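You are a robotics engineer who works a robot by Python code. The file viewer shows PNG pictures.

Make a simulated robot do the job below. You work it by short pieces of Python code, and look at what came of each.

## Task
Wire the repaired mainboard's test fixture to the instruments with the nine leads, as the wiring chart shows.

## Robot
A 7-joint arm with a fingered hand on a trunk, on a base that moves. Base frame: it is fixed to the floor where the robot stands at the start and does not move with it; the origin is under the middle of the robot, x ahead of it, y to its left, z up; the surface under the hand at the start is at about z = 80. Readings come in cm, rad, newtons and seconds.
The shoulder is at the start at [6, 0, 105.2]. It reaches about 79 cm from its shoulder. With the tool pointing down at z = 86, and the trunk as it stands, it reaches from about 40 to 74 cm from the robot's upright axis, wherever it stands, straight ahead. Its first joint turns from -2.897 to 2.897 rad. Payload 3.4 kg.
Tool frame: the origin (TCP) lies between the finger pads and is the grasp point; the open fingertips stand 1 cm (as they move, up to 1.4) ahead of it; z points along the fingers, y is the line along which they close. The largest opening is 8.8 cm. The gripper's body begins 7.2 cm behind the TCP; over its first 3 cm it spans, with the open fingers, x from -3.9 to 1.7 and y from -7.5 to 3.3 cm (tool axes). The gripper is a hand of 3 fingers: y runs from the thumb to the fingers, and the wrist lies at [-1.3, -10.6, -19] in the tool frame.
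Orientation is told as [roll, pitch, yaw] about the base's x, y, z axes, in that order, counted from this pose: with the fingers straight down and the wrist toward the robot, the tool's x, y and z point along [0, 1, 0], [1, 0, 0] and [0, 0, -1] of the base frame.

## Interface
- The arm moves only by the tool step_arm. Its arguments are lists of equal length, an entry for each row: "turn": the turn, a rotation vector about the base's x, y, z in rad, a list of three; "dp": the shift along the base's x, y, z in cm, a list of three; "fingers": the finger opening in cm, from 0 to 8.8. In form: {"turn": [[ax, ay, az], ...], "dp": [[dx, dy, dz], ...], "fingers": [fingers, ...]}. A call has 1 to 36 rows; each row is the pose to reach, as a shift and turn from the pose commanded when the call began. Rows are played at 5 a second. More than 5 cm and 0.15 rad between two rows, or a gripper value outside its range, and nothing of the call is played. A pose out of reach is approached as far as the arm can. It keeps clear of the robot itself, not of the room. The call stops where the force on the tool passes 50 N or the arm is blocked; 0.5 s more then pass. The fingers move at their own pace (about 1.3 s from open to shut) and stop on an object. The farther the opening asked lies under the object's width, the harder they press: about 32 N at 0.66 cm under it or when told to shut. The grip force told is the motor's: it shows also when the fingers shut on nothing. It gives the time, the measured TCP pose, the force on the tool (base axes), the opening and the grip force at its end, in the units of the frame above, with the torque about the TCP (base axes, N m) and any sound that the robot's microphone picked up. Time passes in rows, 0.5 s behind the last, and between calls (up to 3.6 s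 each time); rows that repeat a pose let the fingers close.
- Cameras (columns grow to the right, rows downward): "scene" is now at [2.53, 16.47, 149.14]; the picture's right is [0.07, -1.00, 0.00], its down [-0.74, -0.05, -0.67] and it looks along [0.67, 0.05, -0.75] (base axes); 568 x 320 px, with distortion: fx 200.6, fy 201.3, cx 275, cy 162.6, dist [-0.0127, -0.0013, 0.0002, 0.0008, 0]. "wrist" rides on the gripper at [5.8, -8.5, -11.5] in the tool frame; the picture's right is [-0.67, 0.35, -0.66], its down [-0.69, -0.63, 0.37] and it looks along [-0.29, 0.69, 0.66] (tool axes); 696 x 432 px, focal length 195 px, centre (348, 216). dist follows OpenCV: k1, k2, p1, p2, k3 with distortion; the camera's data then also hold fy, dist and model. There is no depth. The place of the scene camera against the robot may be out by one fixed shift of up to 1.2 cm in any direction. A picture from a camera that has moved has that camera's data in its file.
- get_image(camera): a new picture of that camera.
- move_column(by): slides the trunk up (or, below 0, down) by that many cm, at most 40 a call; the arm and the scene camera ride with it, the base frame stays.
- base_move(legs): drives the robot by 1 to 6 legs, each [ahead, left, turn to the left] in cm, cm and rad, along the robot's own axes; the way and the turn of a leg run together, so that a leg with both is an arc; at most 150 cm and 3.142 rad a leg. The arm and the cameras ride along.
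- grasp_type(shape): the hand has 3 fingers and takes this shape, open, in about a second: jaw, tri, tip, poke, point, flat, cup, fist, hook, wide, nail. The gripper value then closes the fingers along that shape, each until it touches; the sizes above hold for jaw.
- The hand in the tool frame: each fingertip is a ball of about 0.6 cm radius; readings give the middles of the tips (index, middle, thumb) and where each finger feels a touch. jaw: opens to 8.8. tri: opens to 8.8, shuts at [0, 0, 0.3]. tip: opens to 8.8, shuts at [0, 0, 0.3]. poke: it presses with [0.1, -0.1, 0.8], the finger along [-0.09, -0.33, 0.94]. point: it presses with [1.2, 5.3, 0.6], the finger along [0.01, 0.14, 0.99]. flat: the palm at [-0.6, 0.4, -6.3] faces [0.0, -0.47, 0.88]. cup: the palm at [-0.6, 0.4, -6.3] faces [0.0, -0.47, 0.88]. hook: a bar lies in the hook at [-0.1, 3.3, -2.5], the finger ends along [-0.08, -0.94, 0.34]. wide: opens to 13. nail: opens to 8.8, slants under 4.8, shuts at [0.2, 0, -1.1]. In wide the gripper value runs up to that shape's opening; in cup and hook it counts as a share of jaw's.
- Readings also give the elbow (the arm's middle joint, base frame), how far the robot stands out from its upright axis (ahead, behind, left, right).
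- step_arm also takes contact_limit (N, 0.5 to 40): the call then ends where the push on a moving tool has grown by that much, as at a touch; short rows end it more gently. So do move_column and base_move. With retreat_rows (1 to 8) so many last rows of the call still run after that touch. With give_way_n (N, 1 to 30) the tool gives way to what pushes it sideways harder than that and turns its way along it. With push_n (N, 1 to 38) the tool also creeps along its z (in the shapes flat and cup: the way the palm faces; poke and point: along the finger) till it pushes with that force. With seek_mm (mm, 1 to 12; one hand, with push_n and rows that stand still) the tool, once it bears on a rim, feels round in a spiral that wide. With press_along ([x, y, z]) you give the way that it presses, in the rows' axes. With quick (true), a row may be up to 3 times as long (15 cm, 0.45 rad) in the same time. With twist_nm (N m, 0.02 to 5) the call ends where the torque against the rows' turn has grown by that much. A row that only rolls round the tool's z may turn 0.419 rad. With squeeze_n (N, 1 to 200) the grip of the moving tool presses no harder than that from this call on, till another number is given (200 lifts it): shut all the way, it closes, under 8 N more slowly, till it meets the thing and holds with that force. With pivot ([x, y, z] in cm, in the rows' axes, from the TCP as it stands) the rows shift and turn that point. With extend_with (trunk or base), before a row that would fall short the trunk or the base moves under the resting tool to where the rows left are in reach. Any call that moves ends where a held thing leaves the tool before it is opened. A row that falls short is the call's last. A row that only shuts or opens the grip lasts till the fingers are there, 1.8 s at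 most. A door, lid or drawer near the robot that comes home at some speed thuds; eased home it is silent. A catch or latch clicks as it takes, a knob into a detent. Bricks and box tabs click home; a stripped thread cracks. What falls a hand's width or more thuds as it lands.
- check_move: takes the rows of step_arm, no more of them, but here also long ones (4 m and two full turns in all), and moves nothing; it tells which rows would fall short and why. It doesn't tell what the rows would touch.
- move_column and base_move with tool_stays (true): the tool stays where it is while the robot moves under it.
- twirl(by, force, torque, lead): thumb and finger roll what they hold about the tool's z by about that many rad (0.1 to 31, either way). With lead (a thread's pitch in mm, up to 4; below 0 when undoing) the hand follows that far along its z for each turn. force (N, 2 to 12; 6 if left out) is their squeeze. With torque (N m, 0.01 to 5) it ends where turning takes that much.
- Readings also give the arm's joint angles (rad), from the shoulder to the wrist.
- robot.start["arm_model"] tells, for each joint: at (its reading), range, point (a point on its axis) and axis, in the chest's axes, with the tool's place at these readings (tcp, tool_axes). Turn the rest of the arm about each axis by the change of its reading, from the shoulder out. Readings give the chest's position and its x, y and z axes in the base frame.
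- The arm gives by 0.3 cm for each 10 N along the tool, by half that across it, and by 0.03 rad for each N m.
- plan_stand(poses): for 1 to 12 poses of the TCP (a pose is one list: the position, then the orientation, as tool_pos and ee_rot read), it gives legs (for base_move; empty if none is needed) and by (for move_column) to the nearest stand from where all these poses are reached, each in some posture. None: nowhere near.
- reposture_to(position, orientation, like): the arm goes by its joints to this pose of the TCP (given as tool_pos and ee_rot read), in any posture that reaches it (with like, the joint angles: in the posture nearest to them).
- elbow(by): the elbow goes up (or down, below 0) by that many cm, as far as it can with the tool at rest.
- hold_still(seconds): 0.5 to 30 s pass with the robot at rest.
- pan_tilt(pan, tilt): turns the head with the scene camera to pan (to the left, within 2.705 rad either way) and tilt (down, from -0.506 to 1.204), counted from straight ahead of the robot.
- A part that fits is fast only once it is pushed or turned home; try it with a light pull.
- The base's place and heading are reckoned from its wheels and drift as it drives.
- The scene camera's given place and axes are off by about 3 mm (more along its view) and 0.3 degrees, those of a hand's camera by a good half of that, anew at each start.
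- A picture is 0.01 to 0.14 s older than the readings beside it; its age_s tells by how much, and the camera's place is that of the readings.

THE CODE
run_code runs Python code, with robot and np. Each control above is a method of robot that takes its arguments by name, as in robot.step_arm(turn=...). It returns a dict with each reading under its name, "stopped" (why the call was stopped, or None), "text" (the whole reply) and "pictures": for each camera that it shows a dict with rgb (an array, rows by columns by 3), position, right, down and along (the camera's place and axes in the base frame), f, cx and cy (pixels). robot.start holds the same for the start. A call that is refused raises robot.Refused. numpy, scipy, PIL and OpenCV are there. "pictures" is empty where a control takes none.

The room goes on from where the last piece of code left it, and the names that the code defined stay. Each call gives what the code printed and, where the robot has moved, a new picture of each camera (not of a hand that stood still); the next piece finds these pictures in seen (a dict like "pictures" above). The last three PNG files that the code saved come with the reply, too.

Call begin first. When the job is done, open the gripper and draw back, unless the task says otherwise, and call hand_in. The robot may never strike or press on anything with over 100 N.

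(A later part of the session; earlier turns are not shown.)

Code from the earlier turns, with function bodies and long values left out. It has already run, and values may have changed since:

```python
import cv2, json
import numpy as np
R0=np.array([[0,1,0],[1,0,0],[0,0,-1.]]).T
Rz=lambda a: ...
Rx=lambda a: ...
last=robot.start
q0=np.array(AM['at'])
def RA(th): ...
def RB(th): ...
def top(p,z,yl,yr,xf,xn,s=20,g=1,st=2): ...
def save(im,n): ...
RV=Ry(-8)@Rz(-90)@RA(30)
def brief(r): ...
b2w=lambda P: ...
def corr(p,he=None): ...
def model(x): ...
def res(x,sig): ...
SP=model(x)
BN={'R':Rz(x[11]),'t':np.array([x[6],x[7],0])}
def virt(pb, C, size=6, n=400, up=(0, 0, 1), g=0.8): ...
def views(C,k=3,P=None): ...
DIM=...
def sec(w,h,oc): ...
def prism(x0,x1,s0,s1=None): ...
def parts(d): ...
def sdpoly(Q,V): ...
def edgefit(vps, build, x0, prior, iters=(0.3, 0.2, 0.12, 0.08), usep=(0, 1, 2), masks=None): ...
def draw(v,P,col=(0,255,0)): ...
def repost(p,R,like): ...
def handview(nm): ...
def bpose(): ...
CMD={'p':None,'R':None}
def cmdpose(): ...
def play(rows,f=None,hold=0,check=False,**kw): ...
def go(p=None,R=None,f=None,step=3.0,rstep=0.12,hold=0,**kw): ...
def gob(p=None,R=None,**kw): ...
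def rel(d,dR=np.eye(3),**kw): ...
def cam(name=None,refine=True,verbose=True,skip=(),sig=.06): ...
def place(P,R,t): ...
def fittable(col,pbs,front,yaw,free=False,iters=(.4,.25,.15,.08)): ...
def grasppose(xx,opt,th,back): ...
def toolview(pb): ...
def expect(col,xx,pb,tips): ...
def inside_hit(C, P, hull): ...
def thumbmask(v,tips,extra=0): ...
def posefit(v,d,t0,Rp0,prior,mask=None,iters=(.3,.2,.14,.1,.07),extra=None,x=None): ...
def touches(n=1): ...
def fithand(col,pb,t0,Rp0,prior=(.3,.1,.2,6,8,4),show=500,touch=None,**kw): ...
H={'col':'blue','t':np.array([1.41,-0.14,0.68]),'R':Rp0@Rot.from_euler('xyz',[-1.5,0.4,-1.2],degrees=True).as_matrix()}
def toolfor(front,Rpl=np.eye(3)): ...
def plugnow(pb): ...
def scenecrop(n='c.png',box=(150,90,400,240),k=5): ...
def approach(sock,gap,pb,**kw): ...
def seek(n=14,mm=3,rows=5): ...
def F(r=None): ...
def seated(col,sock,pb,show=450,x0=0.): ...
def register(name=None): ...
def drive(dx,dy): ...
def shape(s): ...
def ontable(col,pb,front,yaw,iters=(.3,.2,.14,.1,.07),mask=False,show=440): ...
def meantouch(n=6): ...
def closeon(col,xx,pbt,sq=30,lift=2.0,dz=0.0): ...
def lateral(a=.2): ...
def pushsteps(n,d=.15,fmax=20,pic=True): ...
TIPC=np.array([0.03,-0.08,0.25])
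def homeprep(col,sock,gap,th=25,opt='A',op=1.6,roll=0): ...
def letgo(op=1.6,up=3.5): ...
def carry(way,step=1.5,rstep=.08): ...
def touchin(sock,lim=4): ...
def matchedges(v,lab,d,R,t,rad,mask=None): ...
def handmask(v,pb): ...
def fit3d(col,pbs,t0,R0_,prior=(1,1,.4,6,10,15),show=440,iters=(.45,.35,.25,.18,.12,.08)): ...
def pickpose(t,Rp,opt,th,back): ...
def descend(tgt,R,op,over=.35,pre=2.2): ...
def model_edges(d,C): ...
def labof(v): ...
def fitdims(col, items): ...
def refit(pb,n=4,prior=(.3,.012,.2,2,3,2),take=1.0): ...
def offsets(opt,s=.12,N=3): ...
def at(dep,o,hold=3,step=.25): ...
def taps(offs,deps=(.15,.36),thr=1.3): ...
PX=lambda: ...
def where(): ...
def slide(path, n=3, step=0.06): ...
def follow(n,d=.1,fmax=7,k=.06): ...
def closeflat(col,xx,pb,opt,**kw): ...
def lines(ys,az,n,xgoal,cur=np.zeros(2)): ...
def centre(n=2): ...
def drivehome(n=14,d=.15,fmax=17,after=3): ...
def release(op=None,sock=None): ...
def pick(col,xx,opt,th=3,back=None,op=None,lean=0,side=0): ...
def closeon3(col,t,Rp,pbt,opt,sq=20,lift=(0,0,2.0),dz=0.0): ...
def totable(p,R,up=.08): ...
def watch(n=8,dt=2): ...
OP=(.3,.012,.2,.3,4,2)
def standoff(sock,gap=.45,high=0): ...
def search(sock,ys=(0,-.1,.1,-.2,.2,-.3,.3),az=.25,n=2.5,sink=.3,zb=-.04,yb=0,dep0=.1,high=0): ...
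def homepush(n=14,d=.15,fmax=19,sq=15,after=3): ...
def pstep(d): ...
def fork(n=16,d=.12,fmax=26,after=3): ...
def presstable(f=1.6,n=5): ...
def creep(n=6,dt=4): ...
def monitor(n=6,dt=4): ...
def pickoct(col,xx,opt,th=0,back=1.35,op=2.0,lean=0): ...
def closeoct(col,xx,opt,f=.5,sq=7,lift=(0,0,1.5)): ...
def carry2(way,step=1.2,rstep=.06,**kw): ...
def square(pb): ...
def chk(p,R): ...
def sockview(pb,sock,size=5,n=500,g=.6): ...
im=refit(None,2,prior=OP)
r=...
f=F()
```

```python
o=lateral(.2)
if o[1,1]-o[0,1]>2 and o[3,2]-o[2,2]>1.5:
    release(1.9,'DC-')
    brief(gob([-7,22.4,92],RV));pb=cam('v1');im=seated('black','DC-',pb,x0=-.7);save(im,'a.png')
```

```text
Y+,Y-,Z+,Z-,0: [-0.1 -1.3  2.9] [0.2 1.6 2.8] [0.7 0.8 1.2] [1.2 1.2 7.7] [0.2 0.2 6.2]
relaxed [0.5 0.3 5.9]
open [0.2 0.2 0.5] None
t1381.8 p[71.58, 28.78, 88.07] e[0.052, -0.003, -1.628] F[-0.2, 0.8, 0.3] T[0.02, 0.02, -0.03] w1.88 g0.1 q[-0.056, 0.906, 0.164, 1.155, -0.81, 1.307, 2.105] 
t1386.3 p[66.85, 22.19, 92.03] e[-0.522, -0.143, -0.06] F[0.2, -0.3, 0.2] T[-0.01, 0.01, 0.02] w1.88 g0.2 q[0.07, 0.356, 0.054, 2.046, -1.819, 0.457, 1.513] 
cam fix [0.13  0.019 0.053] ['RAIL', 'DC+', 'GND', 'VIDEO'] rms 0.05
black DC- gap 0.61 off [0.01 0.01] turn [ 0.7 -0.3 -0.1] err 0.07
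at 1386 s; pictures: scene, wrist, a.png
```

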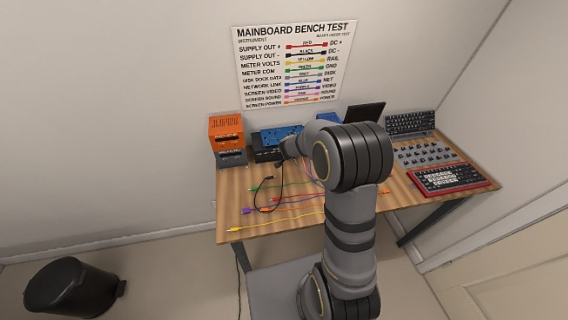

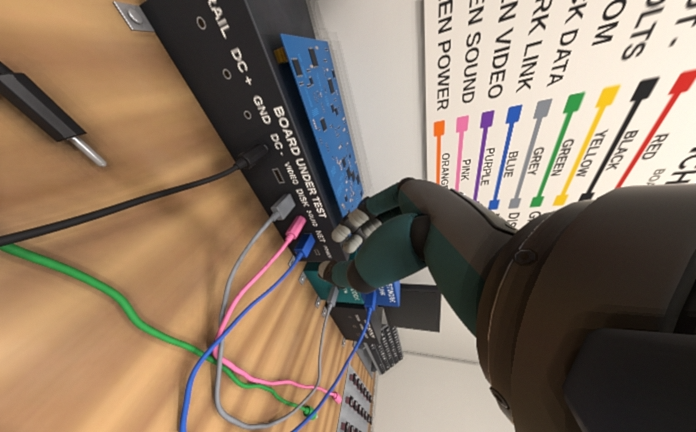

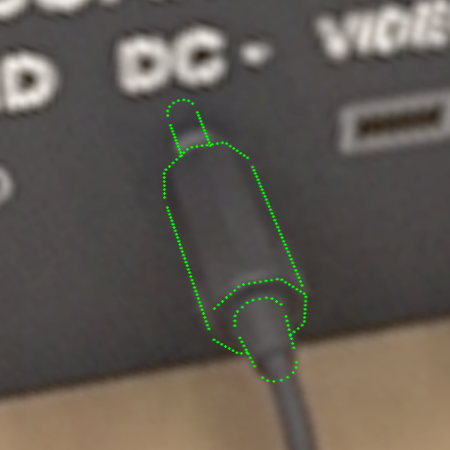

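```python
def tipsmid(pb):
    return pb['tp']+pb['tR']@TIPC
def forkprep(col,sock,gap,th=25,op=1.5,ff=.55,roll=0,yaw=0):
    R=Rz(yaw)@Rx(roll)@RA(th);tgt=SP[sock]+[-gap-DIM[col]['L']-.75,0,0]-R@TIPC
    brief(gob(tgt+[-1.5,0,5],R))
    if last['shape']!='tip':shape('tip')
    go(f=op,hold=5,squeeze_n=200)
    gob(tgt+[-.3,0,2],R,step=1,hold=3);pb=cam('hp');r=rel(tgt-pb['tp'],step=.3,contact_limit=3,hold=3)
    if r['stopped']:brief(r);return False
    pb=cam('hp');d=tgt-pb['tp'];print('err',d.round(2));rel(np.clip(d*.7,-.25,.25),hold=2)
    r=rel([0,0,0],f=ff,hold=5);print('fork',r['gripper_width'],r['gripper_force'],r.get('touch'),F());return True
if forkprep('black','DC-',.61):sn=fork(n=18,after=3)
```

```text
t1389.6 p[68.56, 29.08, 89.72] e[-0.435, -0.002, 1.507] F[-0.3, 0.3, -0.3] T[0.02, 0.01, 0.0] w1.88 g0.1 q[0.84, 0.756, 0.724, 1.62, -2.744, -0.74, 0.883] 
cam fix [ 0.021 -0.003  0.029] ['VIDEO'] rms 0.01
cam fix [ 0.017 -0.08  -0.042] ['VIDEO'] rms 0.02
err [ 0.16  0.02 -0.03]
fork 0.64 3.2 [[-0.02, 0.3, 0.28], None, [-0.02, -0.32, 0.28]] [-0.7  0.   0.2]
0 F [-3.3  0.8  0.6] w 0.4 g 2.0 [[0.08, 0.21, 0.31], None, [0.08, -0.28, 0.32]] 
1 F [-1.9  0.3  0.1] w 0.25 g 0.9 [[0.02, 0.32, 0.4], None, [0.07, -0.34, 0.3]] 
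2 F [-2.   0.4 -0.1] w 0.25 g 0.3 [[-0.02, 0.35, 0.46], None, [0.07, -0.22, 0.25]] 
3 F [-2.2  0.3 -0. ] w 0.26 g 0.7 [[-0.04, 0.29, 0.39], None, [0.0, -0.29, 0.32]] 
4 F [-2.7  0.3  0.2] w 0.26 g 0.3 [[-0.03, 0.42, 0.33], None, [-0.1, -0.39, 0.4]] 
5 F [-3.8  0.3  0.3] w 0.26 g 0.2 [[-0.1, 0.41, 0.44], None, [-0.07, -0.52, 0.39]] 
6 F [-5.8 -0.   0.5] w 0.29 g 0.7 [[-0.11, 0.5, 0.43], None, [-0.08, -0.54, 0.42]] 
7 F [-7.5  0.7  0.4] w 0.29 g 0.7 [[-0.06, 0.5, 0.5], None, [-0.06, -0.46, 0.41]] 
8 F [-9.6  0.6  0.2] w 0.29 g 0.6 [[-0.13, 0.51, 0.45], None, [-0.09, -0.53, 0.45]] 
9 F [-11.    0.9   0.2] w 0.3 g 0.5 [[-0.14, 0.51, 0.48], None, [0.02, -0.65, 0.4]] 
10 F [-11.4   1.    0.8] w 0.3 g 0.8 [[-0.04, 0.53, 0.5], None, [0.02, -0.66, 0.36]] 
11 F [-10.    1.    1.4] w 0.3 g 0.7 [[-0.05, 0.49, 0.5], None, [0.09, -0.63, 0.31]] snap
12 F [-10.8   0.6   0.6] w 0.3 g 0.8 [[-0.08, 0.52, 0.54], None, [-0.04, -0.46, 0.52]] 
13 F [-12.3   0.9   0.7] w 0.3 g 0.5 [[-0.1, 0.43, 0.47], None, [-0.02, -0.58, 0.46]] 
14 F [-13.1   0.7   0.4] w 0.3 g 0.3 [[-0.16, 0.49, 0.51], None, [-0.03, -0.52, 0.39]] 
cam fix [-0.013 -0.058 -0.064] ['VIDEO'] rms 0.02
tips [array([-2.93, 30.17, 84.5 ]), array([-3.21, 28.62, 84.48])]
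relaxed [-0.9  0.5 -0.3]
at 1412 s; pictures: scene, wrist
```

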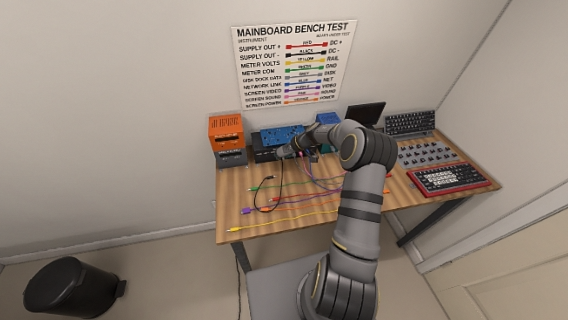

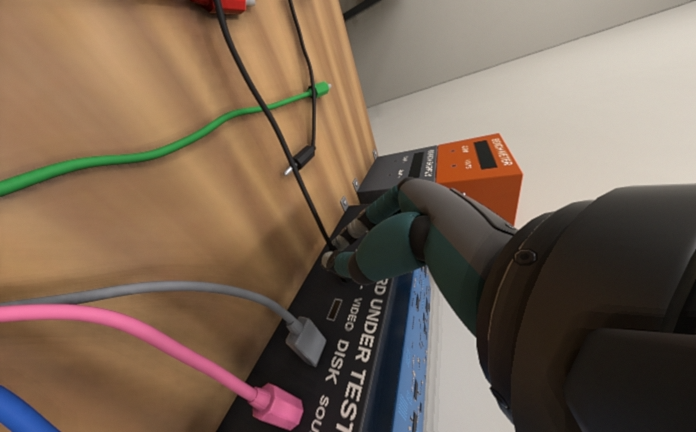

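```python
letgo(1.7)
brief(gob([-7,22.4,92],RV));go(hold=2);pb=cam('v1');im=seated('black','DC-',pb)
shape('jaw');go(f=2,hold=4)
brief(gob([-10,34,89],Rz(-90)@RA(12),hold=3));pb=cam('r')
save(top(pb,80.6,58,24,2,-30,24),'b.png');save(im,'a.png')
```

```text
t1416.5 p[70.04, 28.74, 88.23] e[-0.436, -0.004, 1.509] F[-0.5, -0.3, -0.3] T[-0.01, 0.01, 0.0] w1.69 g0.0 q[0.581, 0.742, 0.393, 1.532, -2.464, -0.82, 0.707] 
t1420.7 p[66.74, 22.13, 92.27] e[-0.523, -0.139, -0.062] F[-0.5, -0.7, 0.5] T[-0.03, 0.04, 0.01] w1.69 g0.0 q[-0.918, 0.641, -1.08, 2.049, 0.543, -0.023, -0.478] 
cam fix [ 0.076 -0.009  0.116] ['RAIL', 'DC+', 'GND', 'VIDEO'] rms 0.06
black DC- gap 0.07 off [ 0.01 -0.  ] turn [-0.  -0.5  0.7] err 0.019
t1426.5 p[64.48, 33.83, 89.0] e[-0.212, 0.002, -0.061] F[0.6, 0.8, -1.0] T[0.0, -0.03, 0.02] w1.88 g0.1 q[-1.011, 0.553, -0.981, 2.047, 0.625, 0.192, -0.36] 
    mean force : [-0.06, 0.75, -0.04]
cam fix [-0.014 -0.068 -0.08 ] ['RAIL', 'DC+', 'GND', 'VOLTS'] rms 0.03
at 1427 s; pictures: scene, wrist, b.png, a.png
```

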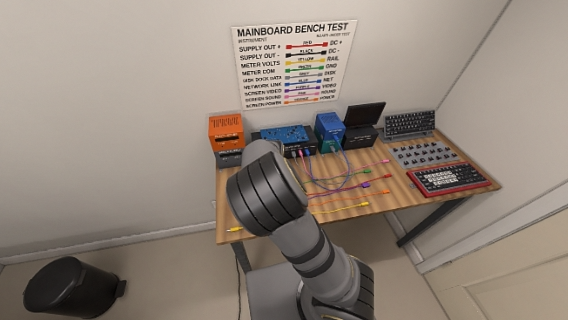

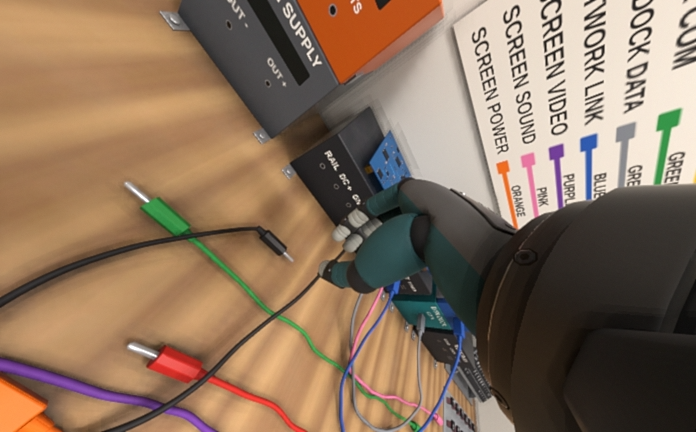

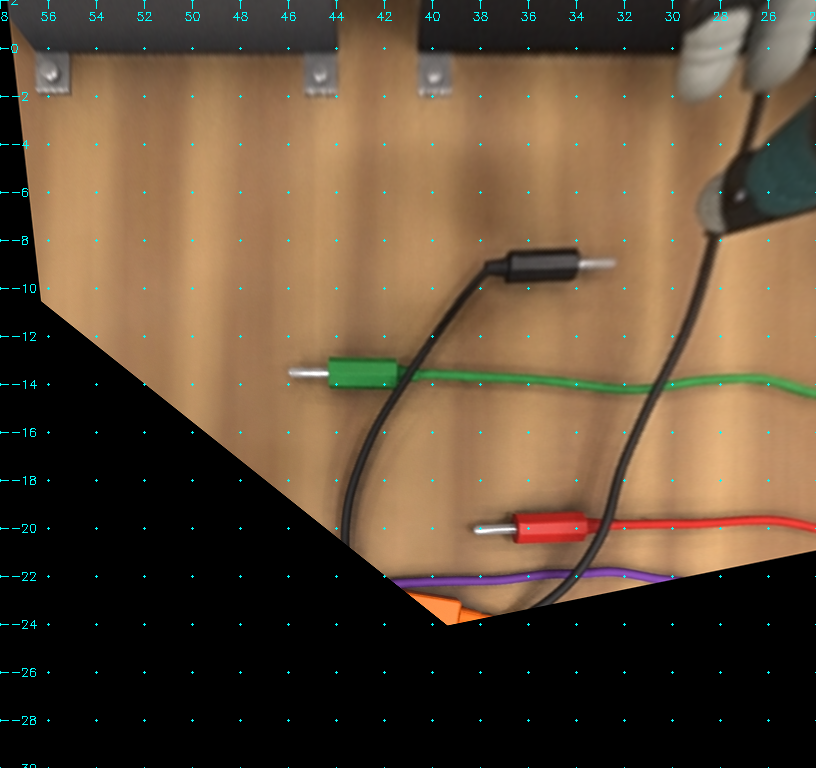

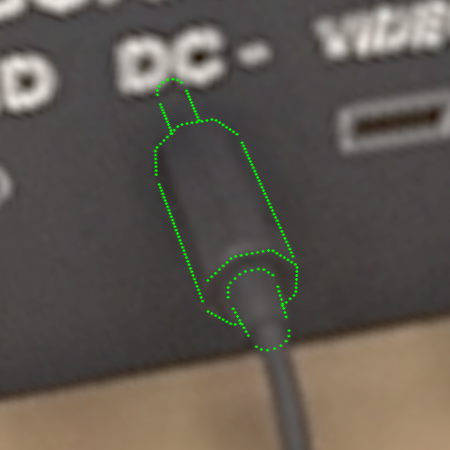

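```python
xx,im=ontable('black',pb,[-9,33.9],-88)
gob([-14,34,98],R0);repost(b2w([-14,34,98]),BN['R']@R0,q0);CMD['p']=None
x3,im=pickoct('black',xx,'A',th=1,back=1.75);save(im,'b.png')
im=closeoct('black',x3,'A');H['roll']=0;save(im,'a.png')
```

```text
black on table [ -9.04  34.09  80.03 -87.7 ] err 0.088
t1430.8 p[60.52, 34.11, 97.99] e[0.001, 0.002, -0.064] F[0.4, 0.0, 0.4] T[-0.02, -0.03, -0.04] w1.88 g0.1 q[-0.625, -0.01, -0.578, 2.15, -0.173, 0.363, 0.237] 
t1432.7 p[65.82, 35.6, 85.81] e[-0.018, -0.005, -0.019] F[0.3, 0.7, -1.0] T[-0.01, -0.03, 0.04] w1.88 g0.0 q[-0.269, 0.454, -0.209, 2.016, 0.248, 0.037, -0.134] 
cam fix [ 0.058 -0.116  0.09 ] ['RAIL', 'OUT-', 'OUT+'] rms 0.18
STOPPED: stopped in row 12: the force on the tool changed by as much as was asked; the commanded pose now lies on the row's line, as far along as the tool got []
t1438.7 p[65.62, 35.65, 81.13] e[-0.016, -0.005, -0.019] F[0.6, -0.1, 2.3] T[0.01, -0.02, -0.01] w1.88 g0.1 q[-0.183, 0.585, -0.11, 2.009, 0.236, -0.096, -0.131] STOP: stopped in row 12: the force on the tool changed by as much as was asked; the commanded pose now lies on the row's line, as far along as the tool got
    touch : [[0.84, 1.72, 1.06], None, None]
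    stopped in row 12 : the force on the tool changed by as much as was asked; the commanded pose now lies on the row's line, as far along as the tool got
cam fix [ 0.051 -0.053 -0.024] ['RAIL', 'OUT+'] rms 0.07
tool [-9.022 35.944 80.988] aim [-9.107 35.847 81.13 ]
black on table [ -9.08  34.09  80.03 -88.79] err 0.053
pressed [ 0.1 -0.5  5.7] 1.64 [[0.82, 1.27, 0.92], [-0.45, 1.19, 1.04], [0.27, -1.49, 0.88]] tp [-8.92 35.93 80.92] tips [[-7.82, 36.41, 80.62], [-7.57, 35.08, 80.71], [-10.19, 35.82, 80.71]]
black on table [ -8.92  34.09  80.03 -89.07] err 0.042
plug in tool [-1.83 -0.08  0.32]
t1445.0 p[65.65, 35.58, 80.99] e[-0.016, -0.002, -0.019] F[-1.5, 0.0, 5.3] T[0.04, 0.06, -0.01] w1.29 g6.9 q[-0.178, 0.59, -0.105, 2.005, 0.234, -0.096, -0.131] 
    mean force : [-0.85, 0.21, 5.51]
    touch : [[0.61, 0.85, 0.58], [-0.92, 0.64, 0.23], [0.09, -0.88, 0.47]]
tp [-8.98 35.9  80.91] tips [[-7.86, 36.25, 80.57], [-7.83, 35.06, 80.61], [-10.07, 35.84, 80.68]]
t1446.5 p[65.74, 35.67, 82.33] e[-0.018, -0.002, -0.019] F[-0.6, 0.6, -0.6] T[-0.01, 0.0, -0.01] w1.24 g7.4 q[-0.202, 0.55, -0.133, 2.012, 0.241, -0.061, -0.133] 
    touch : [[0.52, 0.68, 0.35], [-0.92, 0.6, 0.29], [0.06, -0.53, 0.17]]
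expected [-1.81 -0.02  0.31]
touch [[0.5, 0.65, 0.27], [-0.9, 0.64, 0.32], [-0.05, -0.6, 0.17]] w 1.13
in hand: shift [ 0.05  0.   -0.06] roll,pitch,yaw [-0.  -1.  -0.4] front [-1.86 -0.06  0.37] err 0.037
at 1448 s; pictures: scene, wrist, b.png, a.png
```

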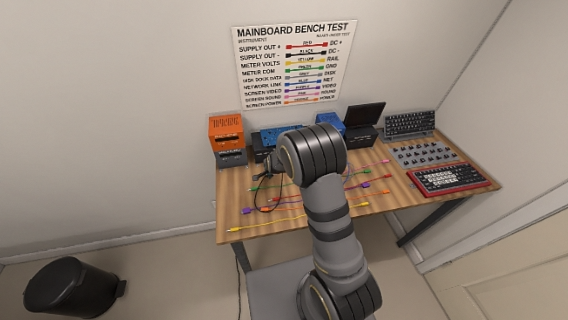

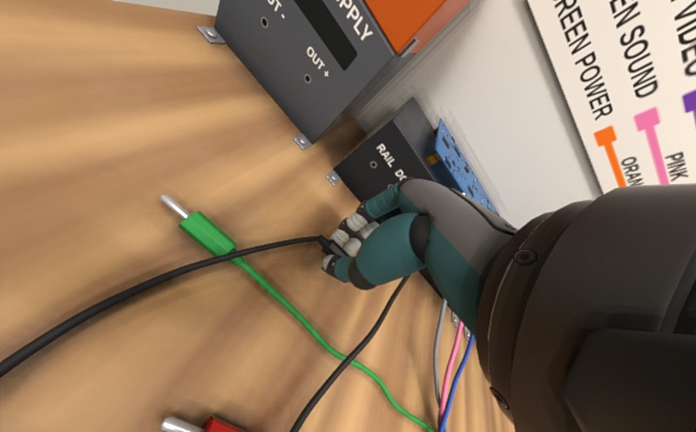

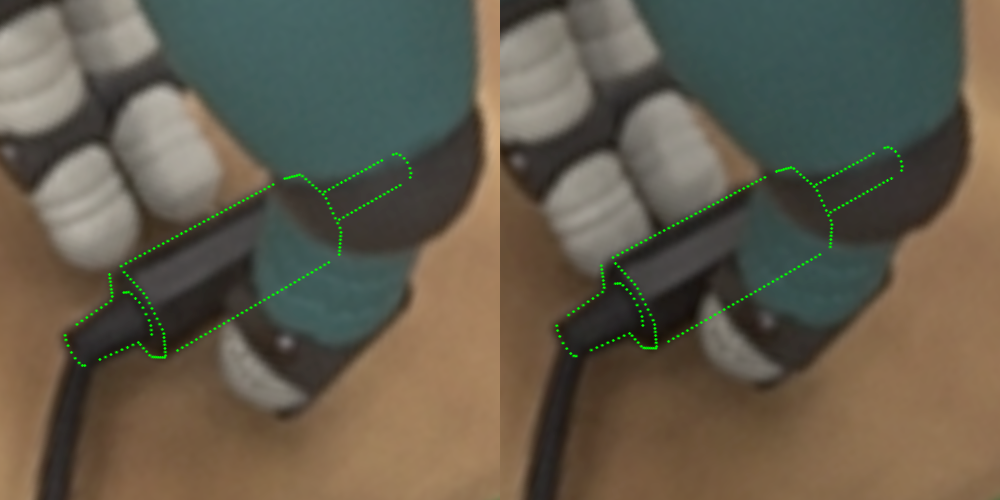

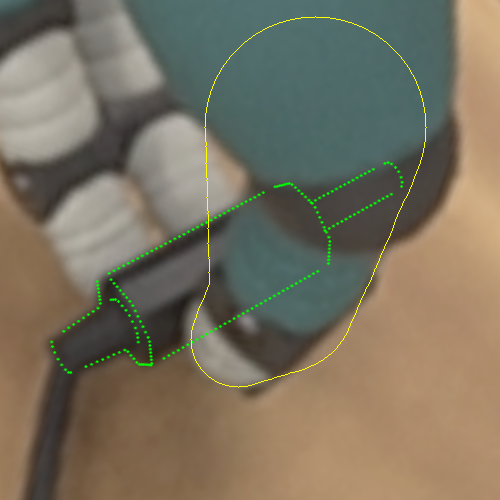

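```python
ok=carry2([(-9,35,85,-70),(-7.5,34.5,85.5,-30),(-5.5,33,85,0)],contact_limit=4)
im=refit(None,3,prior=OP);save(im,'a.png')
if ok:
    ok=search('GND');print(ok)
    im2=refit(None,2,prior=OP);save(np.hstack([im,im2]),'a.png');print(where())
```

```text
(-9, 35, 85, -70) F [0.4 0.6 0.2] w 1.13 6.9 q [0.457, 0.527, 0.517, 2.009, -0.065, 0.056, -0.356]
(-7.5, 34.5, 85.5, -30) F [-0.1  0.2  0.3] w 1.13 6.8 q [0.908, 0.958, 1.026, 1.7, -0.291, 0.592, -1.052]
(-5.5, 33, 85, 0) F [-0.5  0.3 -1. ] w 1.13 6.9 q [0.78, 1.22, 1.077, 1.243, -0.365, 1.141, -1.532]
touch [[0.49, 0.58, 0.31], [-0.88, 0.6, 0.28], [0.02, -0.69, 0.22]] w 1.12
in hand: shift [-0.05  0.    0.05] roll,pitch,yaw [-0.  -1.1 -1.1] front [-1.81 -0.15  0.32] err 0.034
cam fix [0.018 0.083 0.071] ['DC+', 'GND', 'VIDEO'] rms 0.06
move [ 3.46 -0.63 -0.43]
cam fix [ 0.013 -0.013  0.007] ['VIDEO'] rms 0.0
standoff (array([-2.035, 32.469, 84.519]), array([ 0.159,  0.113, -0.154])) F [-0.   0.3 -0.1] [[0.56, 0.61, 0.33], [-0.83, 0.63, 0.27], [-0.01, -0.66, 0.21]]
first [-1.39 32.31 84.45] [-0.2  -0.05  0.  ]
0 [-1.05 32.38 84.54] [-3.5 -0.4  0.1] 0.95 [[0.47, 0.59, 0.33], [-0.88, 0.57, 0.28], [0.08, -0.64, 0.3]] 
True
touch [[0.48, 0.57, 0.27], [-0.9, 0.56, 0.27], [-0.02, -0.74, 0.33]] w 0.95
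in hand: shift [-0.07  0.    0.07] roll,pitch,yaw [-0.  -0.5 -0.1] front [-1.74 -0.21  0.26] err 0.032
[-1.11  32.316 84.606]
at 1468 s; pictures: scene, wrist, a.png
```

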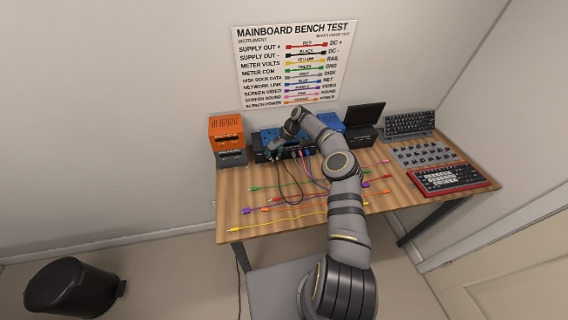

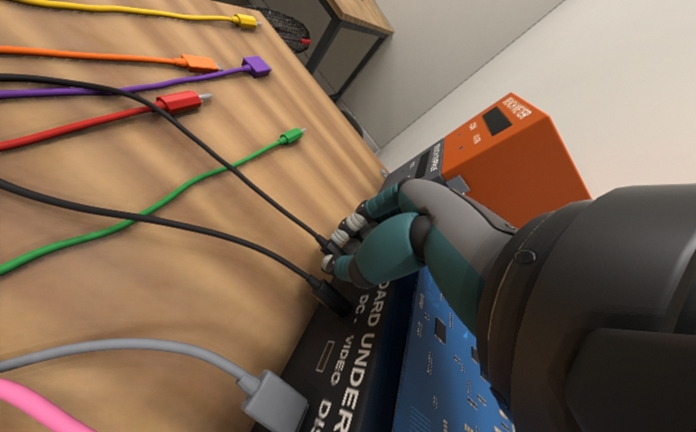

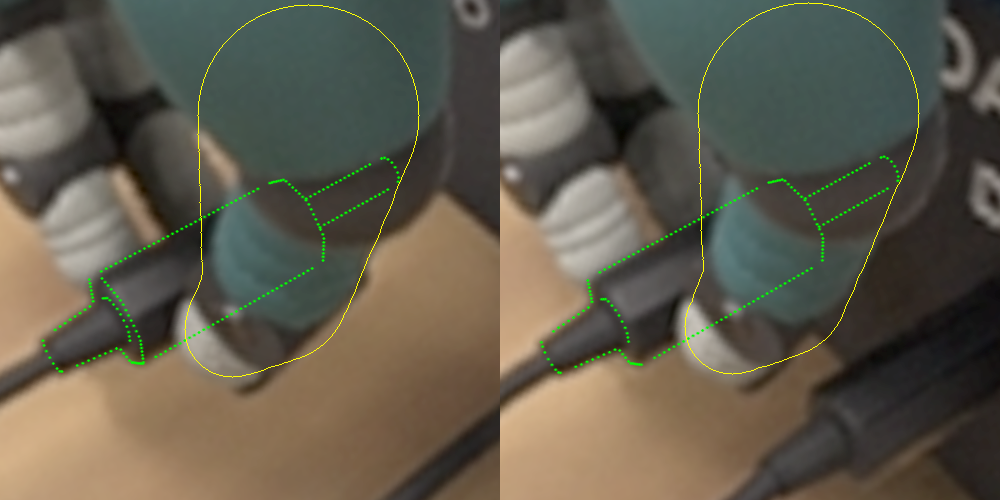

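```python
def firmpush(goal,fmax=9,sq=14,n=8):
    r=rel([0,0,0],hold=1,squeeze_n=sq)
    for i in range(n):
        r=rel([.15,0,0],hold=1);w=where();print(i,w.round(2),F(),r['ft_torque'],r['gripper_width'],r['gripper_force'],r.get('heard',''))
        if -F()[0]>fmax or w[0]>goal:break
    f=F();rel([max(-.6,f[0]*.05),0,0],step=.2,hold=2,squeeze_n=7);print('eased',F(),where())
firmpush(-.8,fmax=7)
im=refit(None,2,prior=OP);w=where();print(w)
go(f=1.9,hold=5);print(F(),last.get('touch'))
gap=-w[0]
def regrasp_pose(sock,gap,th=17,back=1.7,opt='A'):
    R=RA(th) if opt=='A' else RB(th);c=np.array([-.2,0,.3]) # middle of the three contacts
    P=SP[sock]+[-gap-back+(.2 if opt=='A' else -.2),0,0];return P-R@c,R
tg,R=regrasp_pose('GND',gap)
pb=cam('hp');dR=R@pb['tR'].T;r=rel(tg-pb['tp'],dR,step=.2,rstep=.05,contact_limit=3,hold=3);brief(r)
pb=cam('hp');print('tp',pb['tp'],'want',tg)
t,Rp,im2=fit3d('black',[pb],SP['GND']+[-gap,0,0],np.eye(3),prior=(.4,.03,.03,10,2,2));save(np.hstack([cv2.resize(im,(440,440)),im2]),'a.png')
```

```text
0 [-0.99 32.27 84.66] [-3.6 -0.6 -0.6] [0.02, -0.02, -0.01] 0.9 13.8 
1 [-0.84 32.33 84.63] [-3.  -0.6  0.5] [0.01, 0.01, -0.04] 0.9 14.7 
2 [-0.7  32.29 84.55] [-2.5 -1.1 -0.8] [0.02, 0.02, -0.01] 0.9 14.4 
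eased [-1.  -0.6 -0. ] [-0.682 32.286 84.544]
touch [[0.51, 0.62, 0.42], [-0.81, 0.62, 0.34], [-0.08, -0.67, 0.32]] w 0.94
in hand: shift [ 0.08 -0.   -0.07] roll,pitch,yaw [-0.  -1.3 -0.1] front [-1.82 -0.16  0.33] err 0.026
[-0.604 32.344 84.467]
[-0.  -0.1  0.1] None
t1477.4 p[71.92, 31.72, 84.93] e[-0.292, 0.002, 1.509] F[0.0, 1.2, 0.2] T[0.03, 0.02, 0.0] w2.08 g0.1 q[0.834, 1.223, 1.094, 1.312, -0.396, 0.855, -1.677] 
    mean force : [0.22, 0.83, -0.01]
    touch : [None, None, [0.05, -2.41, 0.16]]
cam fix [-0.005  0.015 -0.002] ['VIDEO'] rms 0.0
tp [-2.4   32.467 84.825] want [-2.383 32.4   84.78 ]
black front [-0.67 32.4  84.54] rpy [-7.3 -1.7  0.7] err 0.064
at 1477 s; pictures: scene, wrist, a.png
```

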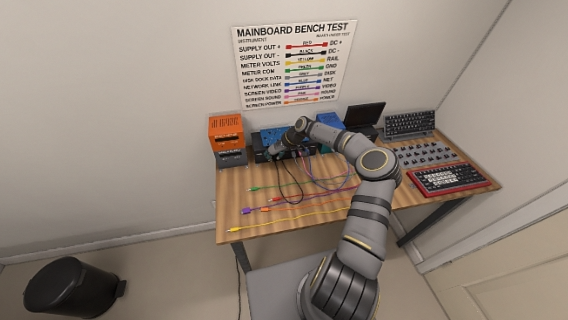

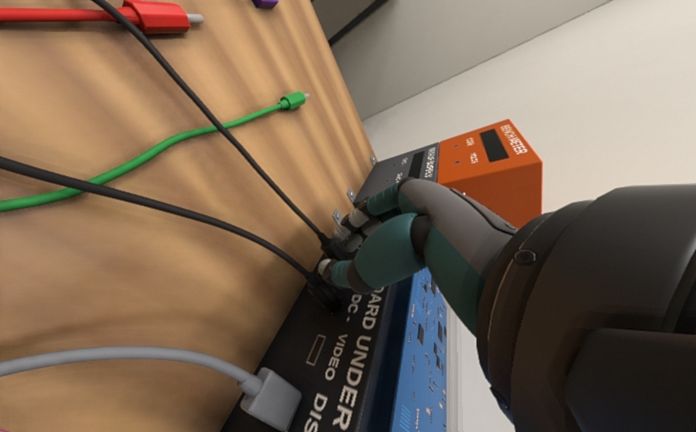

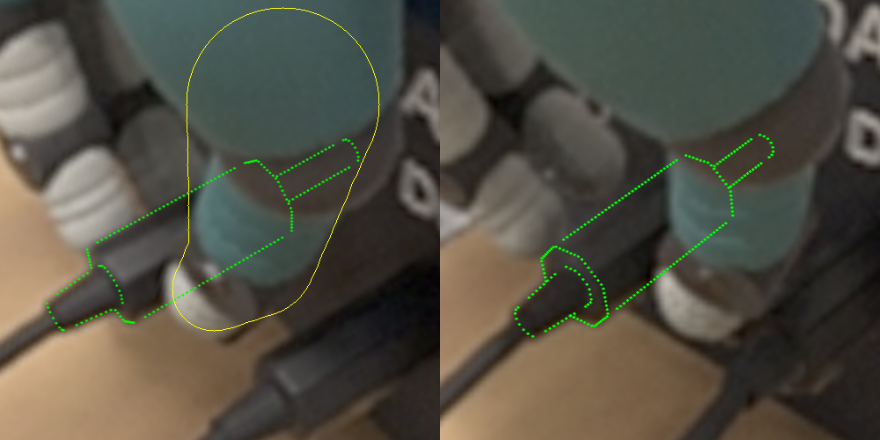

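```python
r=rel([-.05,-.03,-.04],f=.5,hold=8,squeeze_n=7);brief(r)
pb=cam('hp');H.update(col='black',t=pb['tR'].T@(SP['GND']+[-.67,0,0]-pb['tp']),R=pb['tR'].T,opt='A',roll=0);print(H['t'])
im=refit(None,2,prior=OP)
r=rel([0,0,0],hold=1,squeeze_n=12)
r=rel([-1.0,0,0],step=.15);print(F(),r['gripper_width'])
r=rel([-1.5,0,0],step=.3,hold=1,squeeze_n=7);print(F(),r['gripper_width'],r.get('touch'))
im2=refit(None,3,prior=OP);save(np.hstack([im,im2]),'a.png');print(plugnow(cam()))
```

```text
t1479.8 p[72.1, 31.7, 84.63] e[-0.292, 0.002, 1.509] F[0.0, 2.0, 1.0] T[0.02, 0.0, 0.03] w1.16 g6.9 q[0.836, 1.227, 1.093, 1.312, -0.396, 0.855, -1.679] 
    mean force : [0.41, 1.28, 0.58]
    touch : [[0.44, 0.63, 0.34], [-0.83, 0.61, 0.45], [0.12, -0.69, 0.24]]
cam fix [-0.013 -0.009 -0.018] ['VIDEO'] rms 0.01
[-1.673  0.059  0.695]
touch [[0.5, 0.63, 0.34], [-0.9, 0.62, 0.42], [0.12, -0.74, 0.19]] w 1.18
in hand: shift [ 0.   -0.    0.01] roll,pitch,yaw [ 0.  -3.8  1.5] front [-1.68 -0.1   0.69] err 0.032
[0.1 0.9 0.1] 0.95
[-0.7  0.6 -0.1] 1.11 [[0.49, 0.63, 0.29], [-0.97, 0.52, 0.45], [0.25, -0.73, 0.3]]
touch [[0.47, 0.62, 0.34], [-0.92, 0.44, 0.41], [0.08, -0.71, 0.3]] w 1.16
in hand: shift [ 0.04 -0.   -0.26] roll,pitch,yaw [-0.   3.3 -0.9] front [-1.66 -0.08  0.95] err 0.039
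cam fix [-0.141  0.02   0.051] ['VIDEO', 'VOLTS'] rms 0.1
(array([-3.216, 32.29 , 84.378]), array([-0.011, -0.573,  0.592]))
at 1486 s; pictures: scene, wrist, a.png
```

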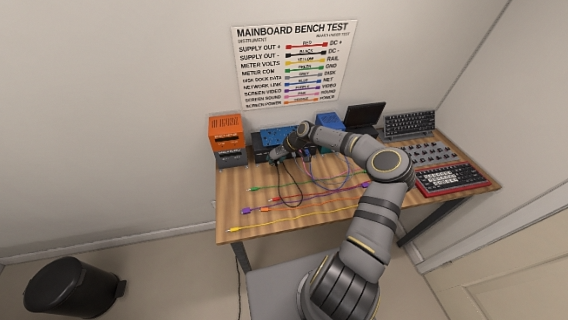

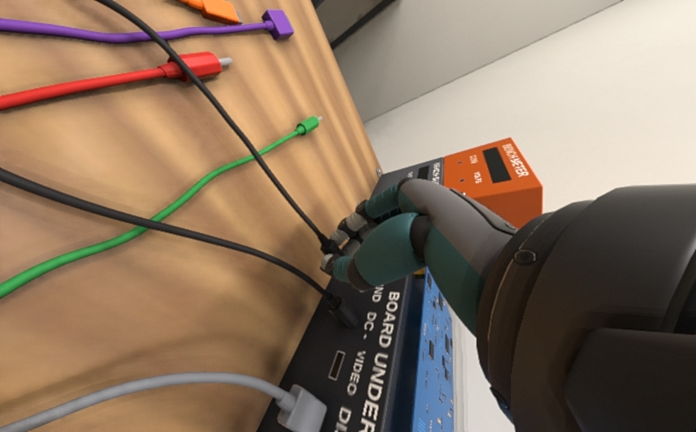

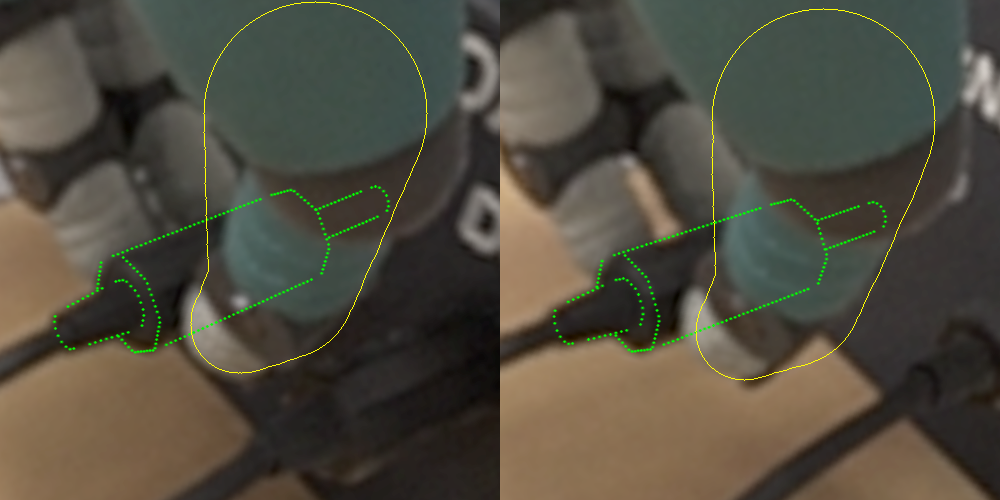

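```python
ok=carry2([(-6,36,85.3,0),(-6,52.86,85,0)],contact_limit=4)
im=refit(None,3,prior=OP);save(im,'a.png')
if ok:
    ok=search('OUT-');print(ok)
    im2=refit(None,2,prior=OP);save(np.hstack([im,im2]),'a.png');print(where())
scenecrop(box=(190,100,330,190),k=7)
```

```text
(-6, 36, 85.3, 0) F [ 0.7 -0.2  0.4] w 1.15 6.8 q [0.935, 1.075, 1.119, 1.656, -0.375, 0.674, -1.567]
(-6, 52.86, 85, 0) F [ 0.5 -0.6 -0.9] w 0.86 7.4 q [0.443, 1.012, 0.974, 1.573, -0.386, 0.469, -1.236]
touch [[0.49, 0.58, 0.31], [-0.93, 0.53, 0.54], [0.07, -0.7, 0.39]] w 0.86
in hand: shift [ 0.09 -0.   -0.06] roll,pitch,yaw [-0.  -0.8 -0.5] front [-1.73 -0.09  1.04] err 0.026
cam fix [-0.106 -0.056 -0.   ] ['OUT-', 'OUT+', 'VOLTS'] rms 0.12
move [ 3.94 -0.16 -0.38]
cam fix [-0.08   0.004  0.032] ['OUT+', 'VOLTS'] rms 0.13
standoff (array([-2.095, 52.847, 84.407]), array([-0.256,  0.105,  0.038])) F [ 0.3 -0.5 -0.6] [[0.49, 0.6, 0.3], [-0.96, 0.56, 0.5], [0.03, -0.65, 0.49]]
first [-1.43 52.76 84.51] [ 0.05 -0.35  0.3 ]
0 [-0.9  52.79 84.5 ] [-1.5  0.5  0.3] 0.87 [[0.46, 0.54, 0.36], [-0.81, 0.59, 0.53], [0.09, -0.69, 0.39]] 
True
touch [[0.52, 0.6, 0.42], [-0.8, 0.58, 0.48], [0.1, -0.7, 0.36]] w 0.86
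in hand: shift [-0.14  0.    0.07] roll,pitch,yaw [-0.  -1.9  0.1] front [-1.62 -0.08  0.93] err 0.032
[-1.042 52.814 84.584]
at 1509 s; pictures: scene, wrist, a.png, c.png
```

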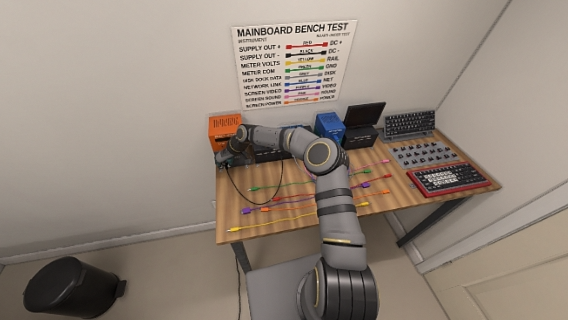

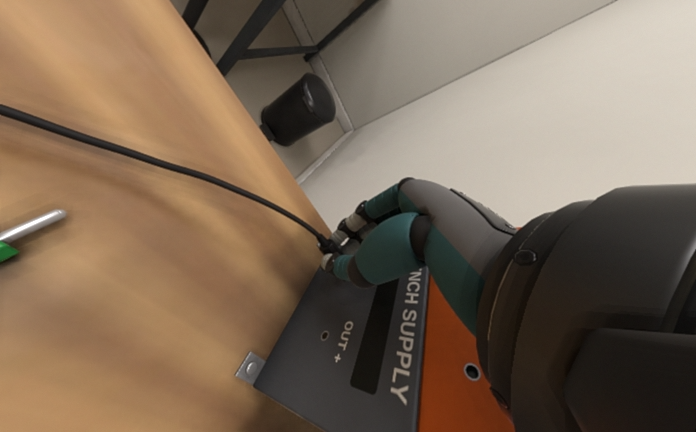

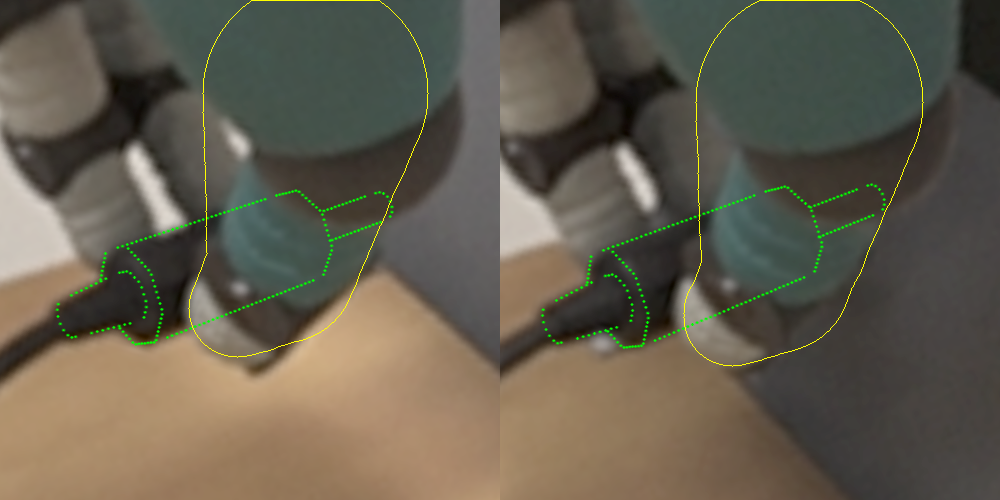

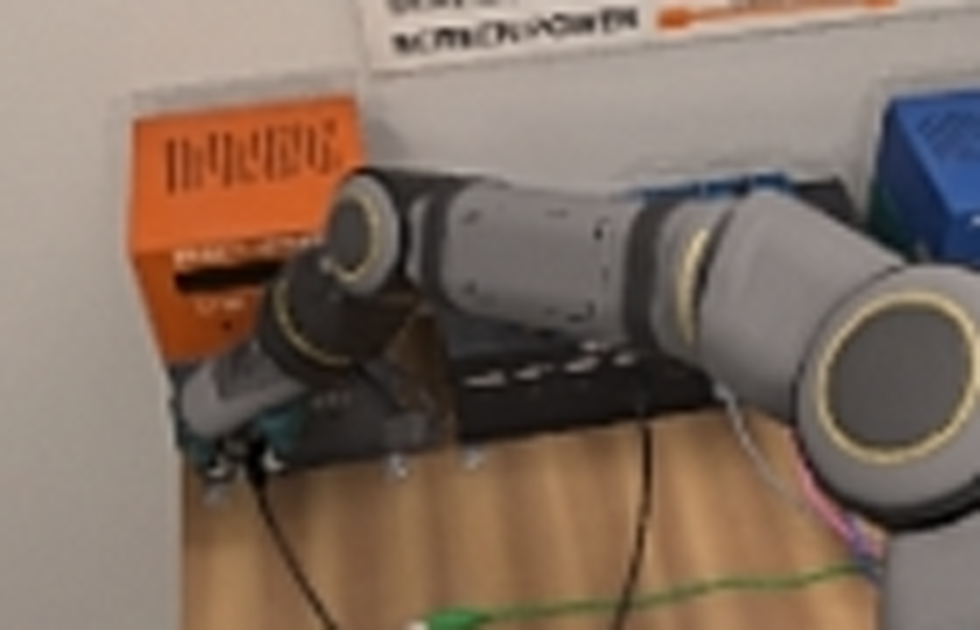

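```python
def look(col,sock,x0=0.,X=-7.5,dz=7.5):
    brief(gob([X,SP[sock][1]-7,SP[sock][2]+dz],RV,hold=2));pb=cam('v1')
    v=virt(pb,SP[sock]+[-1.6,0,0],6,450,g=.6)[1]
    x,R,t,im,er=posefit(v,DIM[col],SP[sock]+[x0,0,0],np.eye(3),(.5,.03,.03,2,2,2))
    print(col,sock,'gap',round(-t[0],2),'off',(t-SP[sock])[1:].round(2),'turn',x[3:].round(1),'err',round(er,3));return -t[0],im
firmpush(-.85,fmax=7)
release(1.75,'OUT-')
g,im=look('black','OUT-',-.8);save(im,'a.png')
```

```text
0 [-1.03 52.86 84.64] [-3.7  0.4 -0.1] [0.01, 0.02, 0.03] 0.94 14.0 
1 [-0.84 52.8  84.71] [-2.5  1.7 -0.1] [-0.02, 0.04, 0.04] 0.94 13.9 
eased [-0.9  1.1  0. ] [-0.848 52.759 84.636]
relaxed [-0.6  0.4 -0.2]
open [-0.3  0.3  0.1] None
t1516.6 p[71.99, 52.21, 88.1] e[-0.271, 0.004, 1.506] F[0.1, 0.8, 0.1] T[0.04, 0.03, -0.01] w1.7 g0.0 q[0.374, 1.077, 0.986, 1.309, -0.365, 0.668, -1.285] 
t1522.1 p[67.85, 45.44, 92.03] e[-0.522, -0.138, -0.06] F[-0.1, -0.1, -0.2] T[0.02, 0.01, -0.01] w1.71 g0.1 q[-1.36, 0.925, -1.101, 1.7, -0.122, 0.501, 0.66] 
    mean force : [-0.14, -0.05, 0.14]
cam fix [ 0.062 -0.105  0.074] ['RAIL', 'OUT+', 'COM', 'VOLTS'] rms 0.12
black OUT- gap 0.98 off [-0.04 -0.01] turn [-2.   0.2  1.6] err 0.133
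at 1522 s; pictures: scene, wrist, a.png
```

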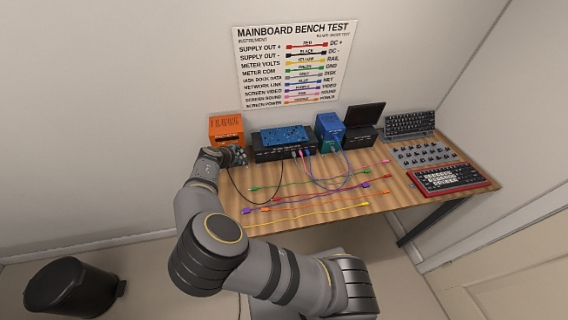

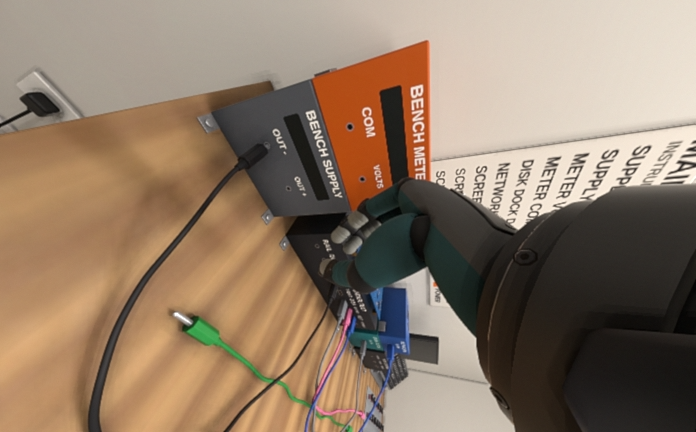

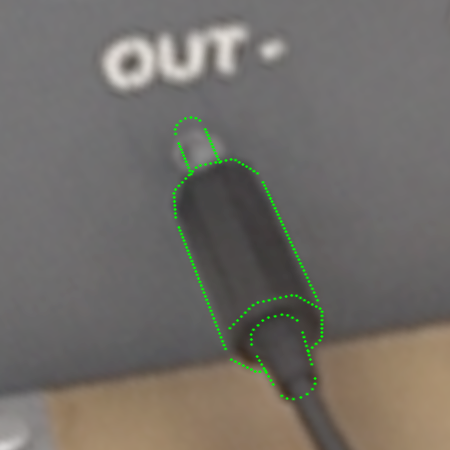

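```python
def fork(n=24,d=.13,fmax=24,after=3):
    tot=0;k=None;log=[]
    for i in range(n):
        r=rel([d,0,0],hold=2);tot+=d;log.append(f"{i}:{F().tolist()}{r.get('heard','')}")
        if 'heard' in r and k is None:k=i
        if -F()[0]>fmax or r['stopped'] or (k is not None and i>=k+after) or np.hypot(*F()[1:])>7:break
        if i%3==2 or i>n-4:
            pb=cam(verbose=False);x=np.mean([(pb['tp']+pb['tR']@t)[0] for t in pb['tips'][[0,2]]])
            if x>-2.5:print('tips too far in',x);break
    print(*log,sep=' ');print(r['gripper_width'],r.get('touch'))
    pb=cam('hp');print('tips',[ (pb['tp']+pb['tR']@t).round(2) for t in pb['tips'][[0,2]]])
    back=min(tot,max(0,-F()[0])*.06);rel([-back,0,0],step=.3);print('relaxed',F());return k is not None
if forkprep('black','OUT-',g):
    sn=fork();letgo(1.6);g,im=look('black','OUT-');save(im,'a.png')
```

```text
t1526.2 p[69.67, 52.59, 89.68] e[-0.431, 0.003, 1.508] F[-0.8, -0.5, 0.3] T[-0.01, -0.01, -0.02] w1.71 g0.2 q[0.574, 1.08, 1.216, 1.607, -0.836, 0.501, -0.972] 
cam fix [-0.04  -0.021  0.052] ['OUT+', 'COM', 'VOLTS'] rms 0.11
cam fix [-0.172 -0.003 -0.039] ['OUT+', 'VOLTS'] rms 0.13
err [0.   0.   0.04]
fork 0.39 1.4 [[0.1, 0.3, 0.62], None, [0.09, -0.21, 0.52]] [-0.5 -0.   0.4]
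0:[-1.3, 0.1, 0.5] 1:[-1.3, 0.4, 0.9] 2:[-1.5, -0.2, 0.4] 3:[-2.1, 0.2, 0.9] 4:[-3.8, 0.1, 1.1] 5:[-5.8, -0.0, 1.0] 6:[-6.4, -0.3, 1.0] 7:[-8.1, -0.3, 1.1] 8:[-9.9, 0.2, 2.4] 9:[-11.8, -0.5, 2.2] 10:[-11.7, 0.1, 2.4] 11:[-13.2, 0.6, 2.8] 12:[-15.9, 0.1, 3.6] 13:[-17.4, 1.0, 4.0] 14:[-12.9, -0.1, 5.5] 15:[-13.3, -0.4, 5.9] 16:[-14.6, -1.1, 5.7] 17:[-16.1, -1.0, 6.4] 18:[-17.0, -1.3, 7.0]
0.23 [[0.16, 0.58, 0.62], None, [0.81, -0.53, 0.55]]
cam fix [-0.093 -0.001 -0.056] ['OUT+', 'VOLTS'] rms 0.2
tips [array([-2.74, 53.91, 84.82]), array([-3.81, 52.19, 84.59])]
relaxed [-5.5  0.9  4.9]
t1557.3 p[71.72, 52.29, 88.3] e[-0.433, 0.002, 1.51] F[0.1, -0.7, 0.5] T[-0.04, 0.02, 0.0] w1.67 g0.0 q[0.524, 1.145, 1.183, 1.506, -0.822, 0.517, -1.038] 
t1562.3 p[67.86, 45.48, 91.89] e[-0.533, -0.142, -0.061] F[-0.1, -0.2, 0.4] T[0.02, 0.01, -0.02] w1.67 g0.1 q[-1.374, 0.963, -1.129, 1.695, -0.061, 0.499, 0.623] 
    mean force : [-0.01, 0.11, -0.03]
cam fix [-0.023 -0.016  0.044] ['OUT+', 'COM', 'VOLTS'] rms 0.05
black OUT- gap 0.03 off [-0.   -0.02] turn [-4.7 -1.5 -1.2] err 0.108
at 1562 s; pictures: scene, wrist, a.png
```

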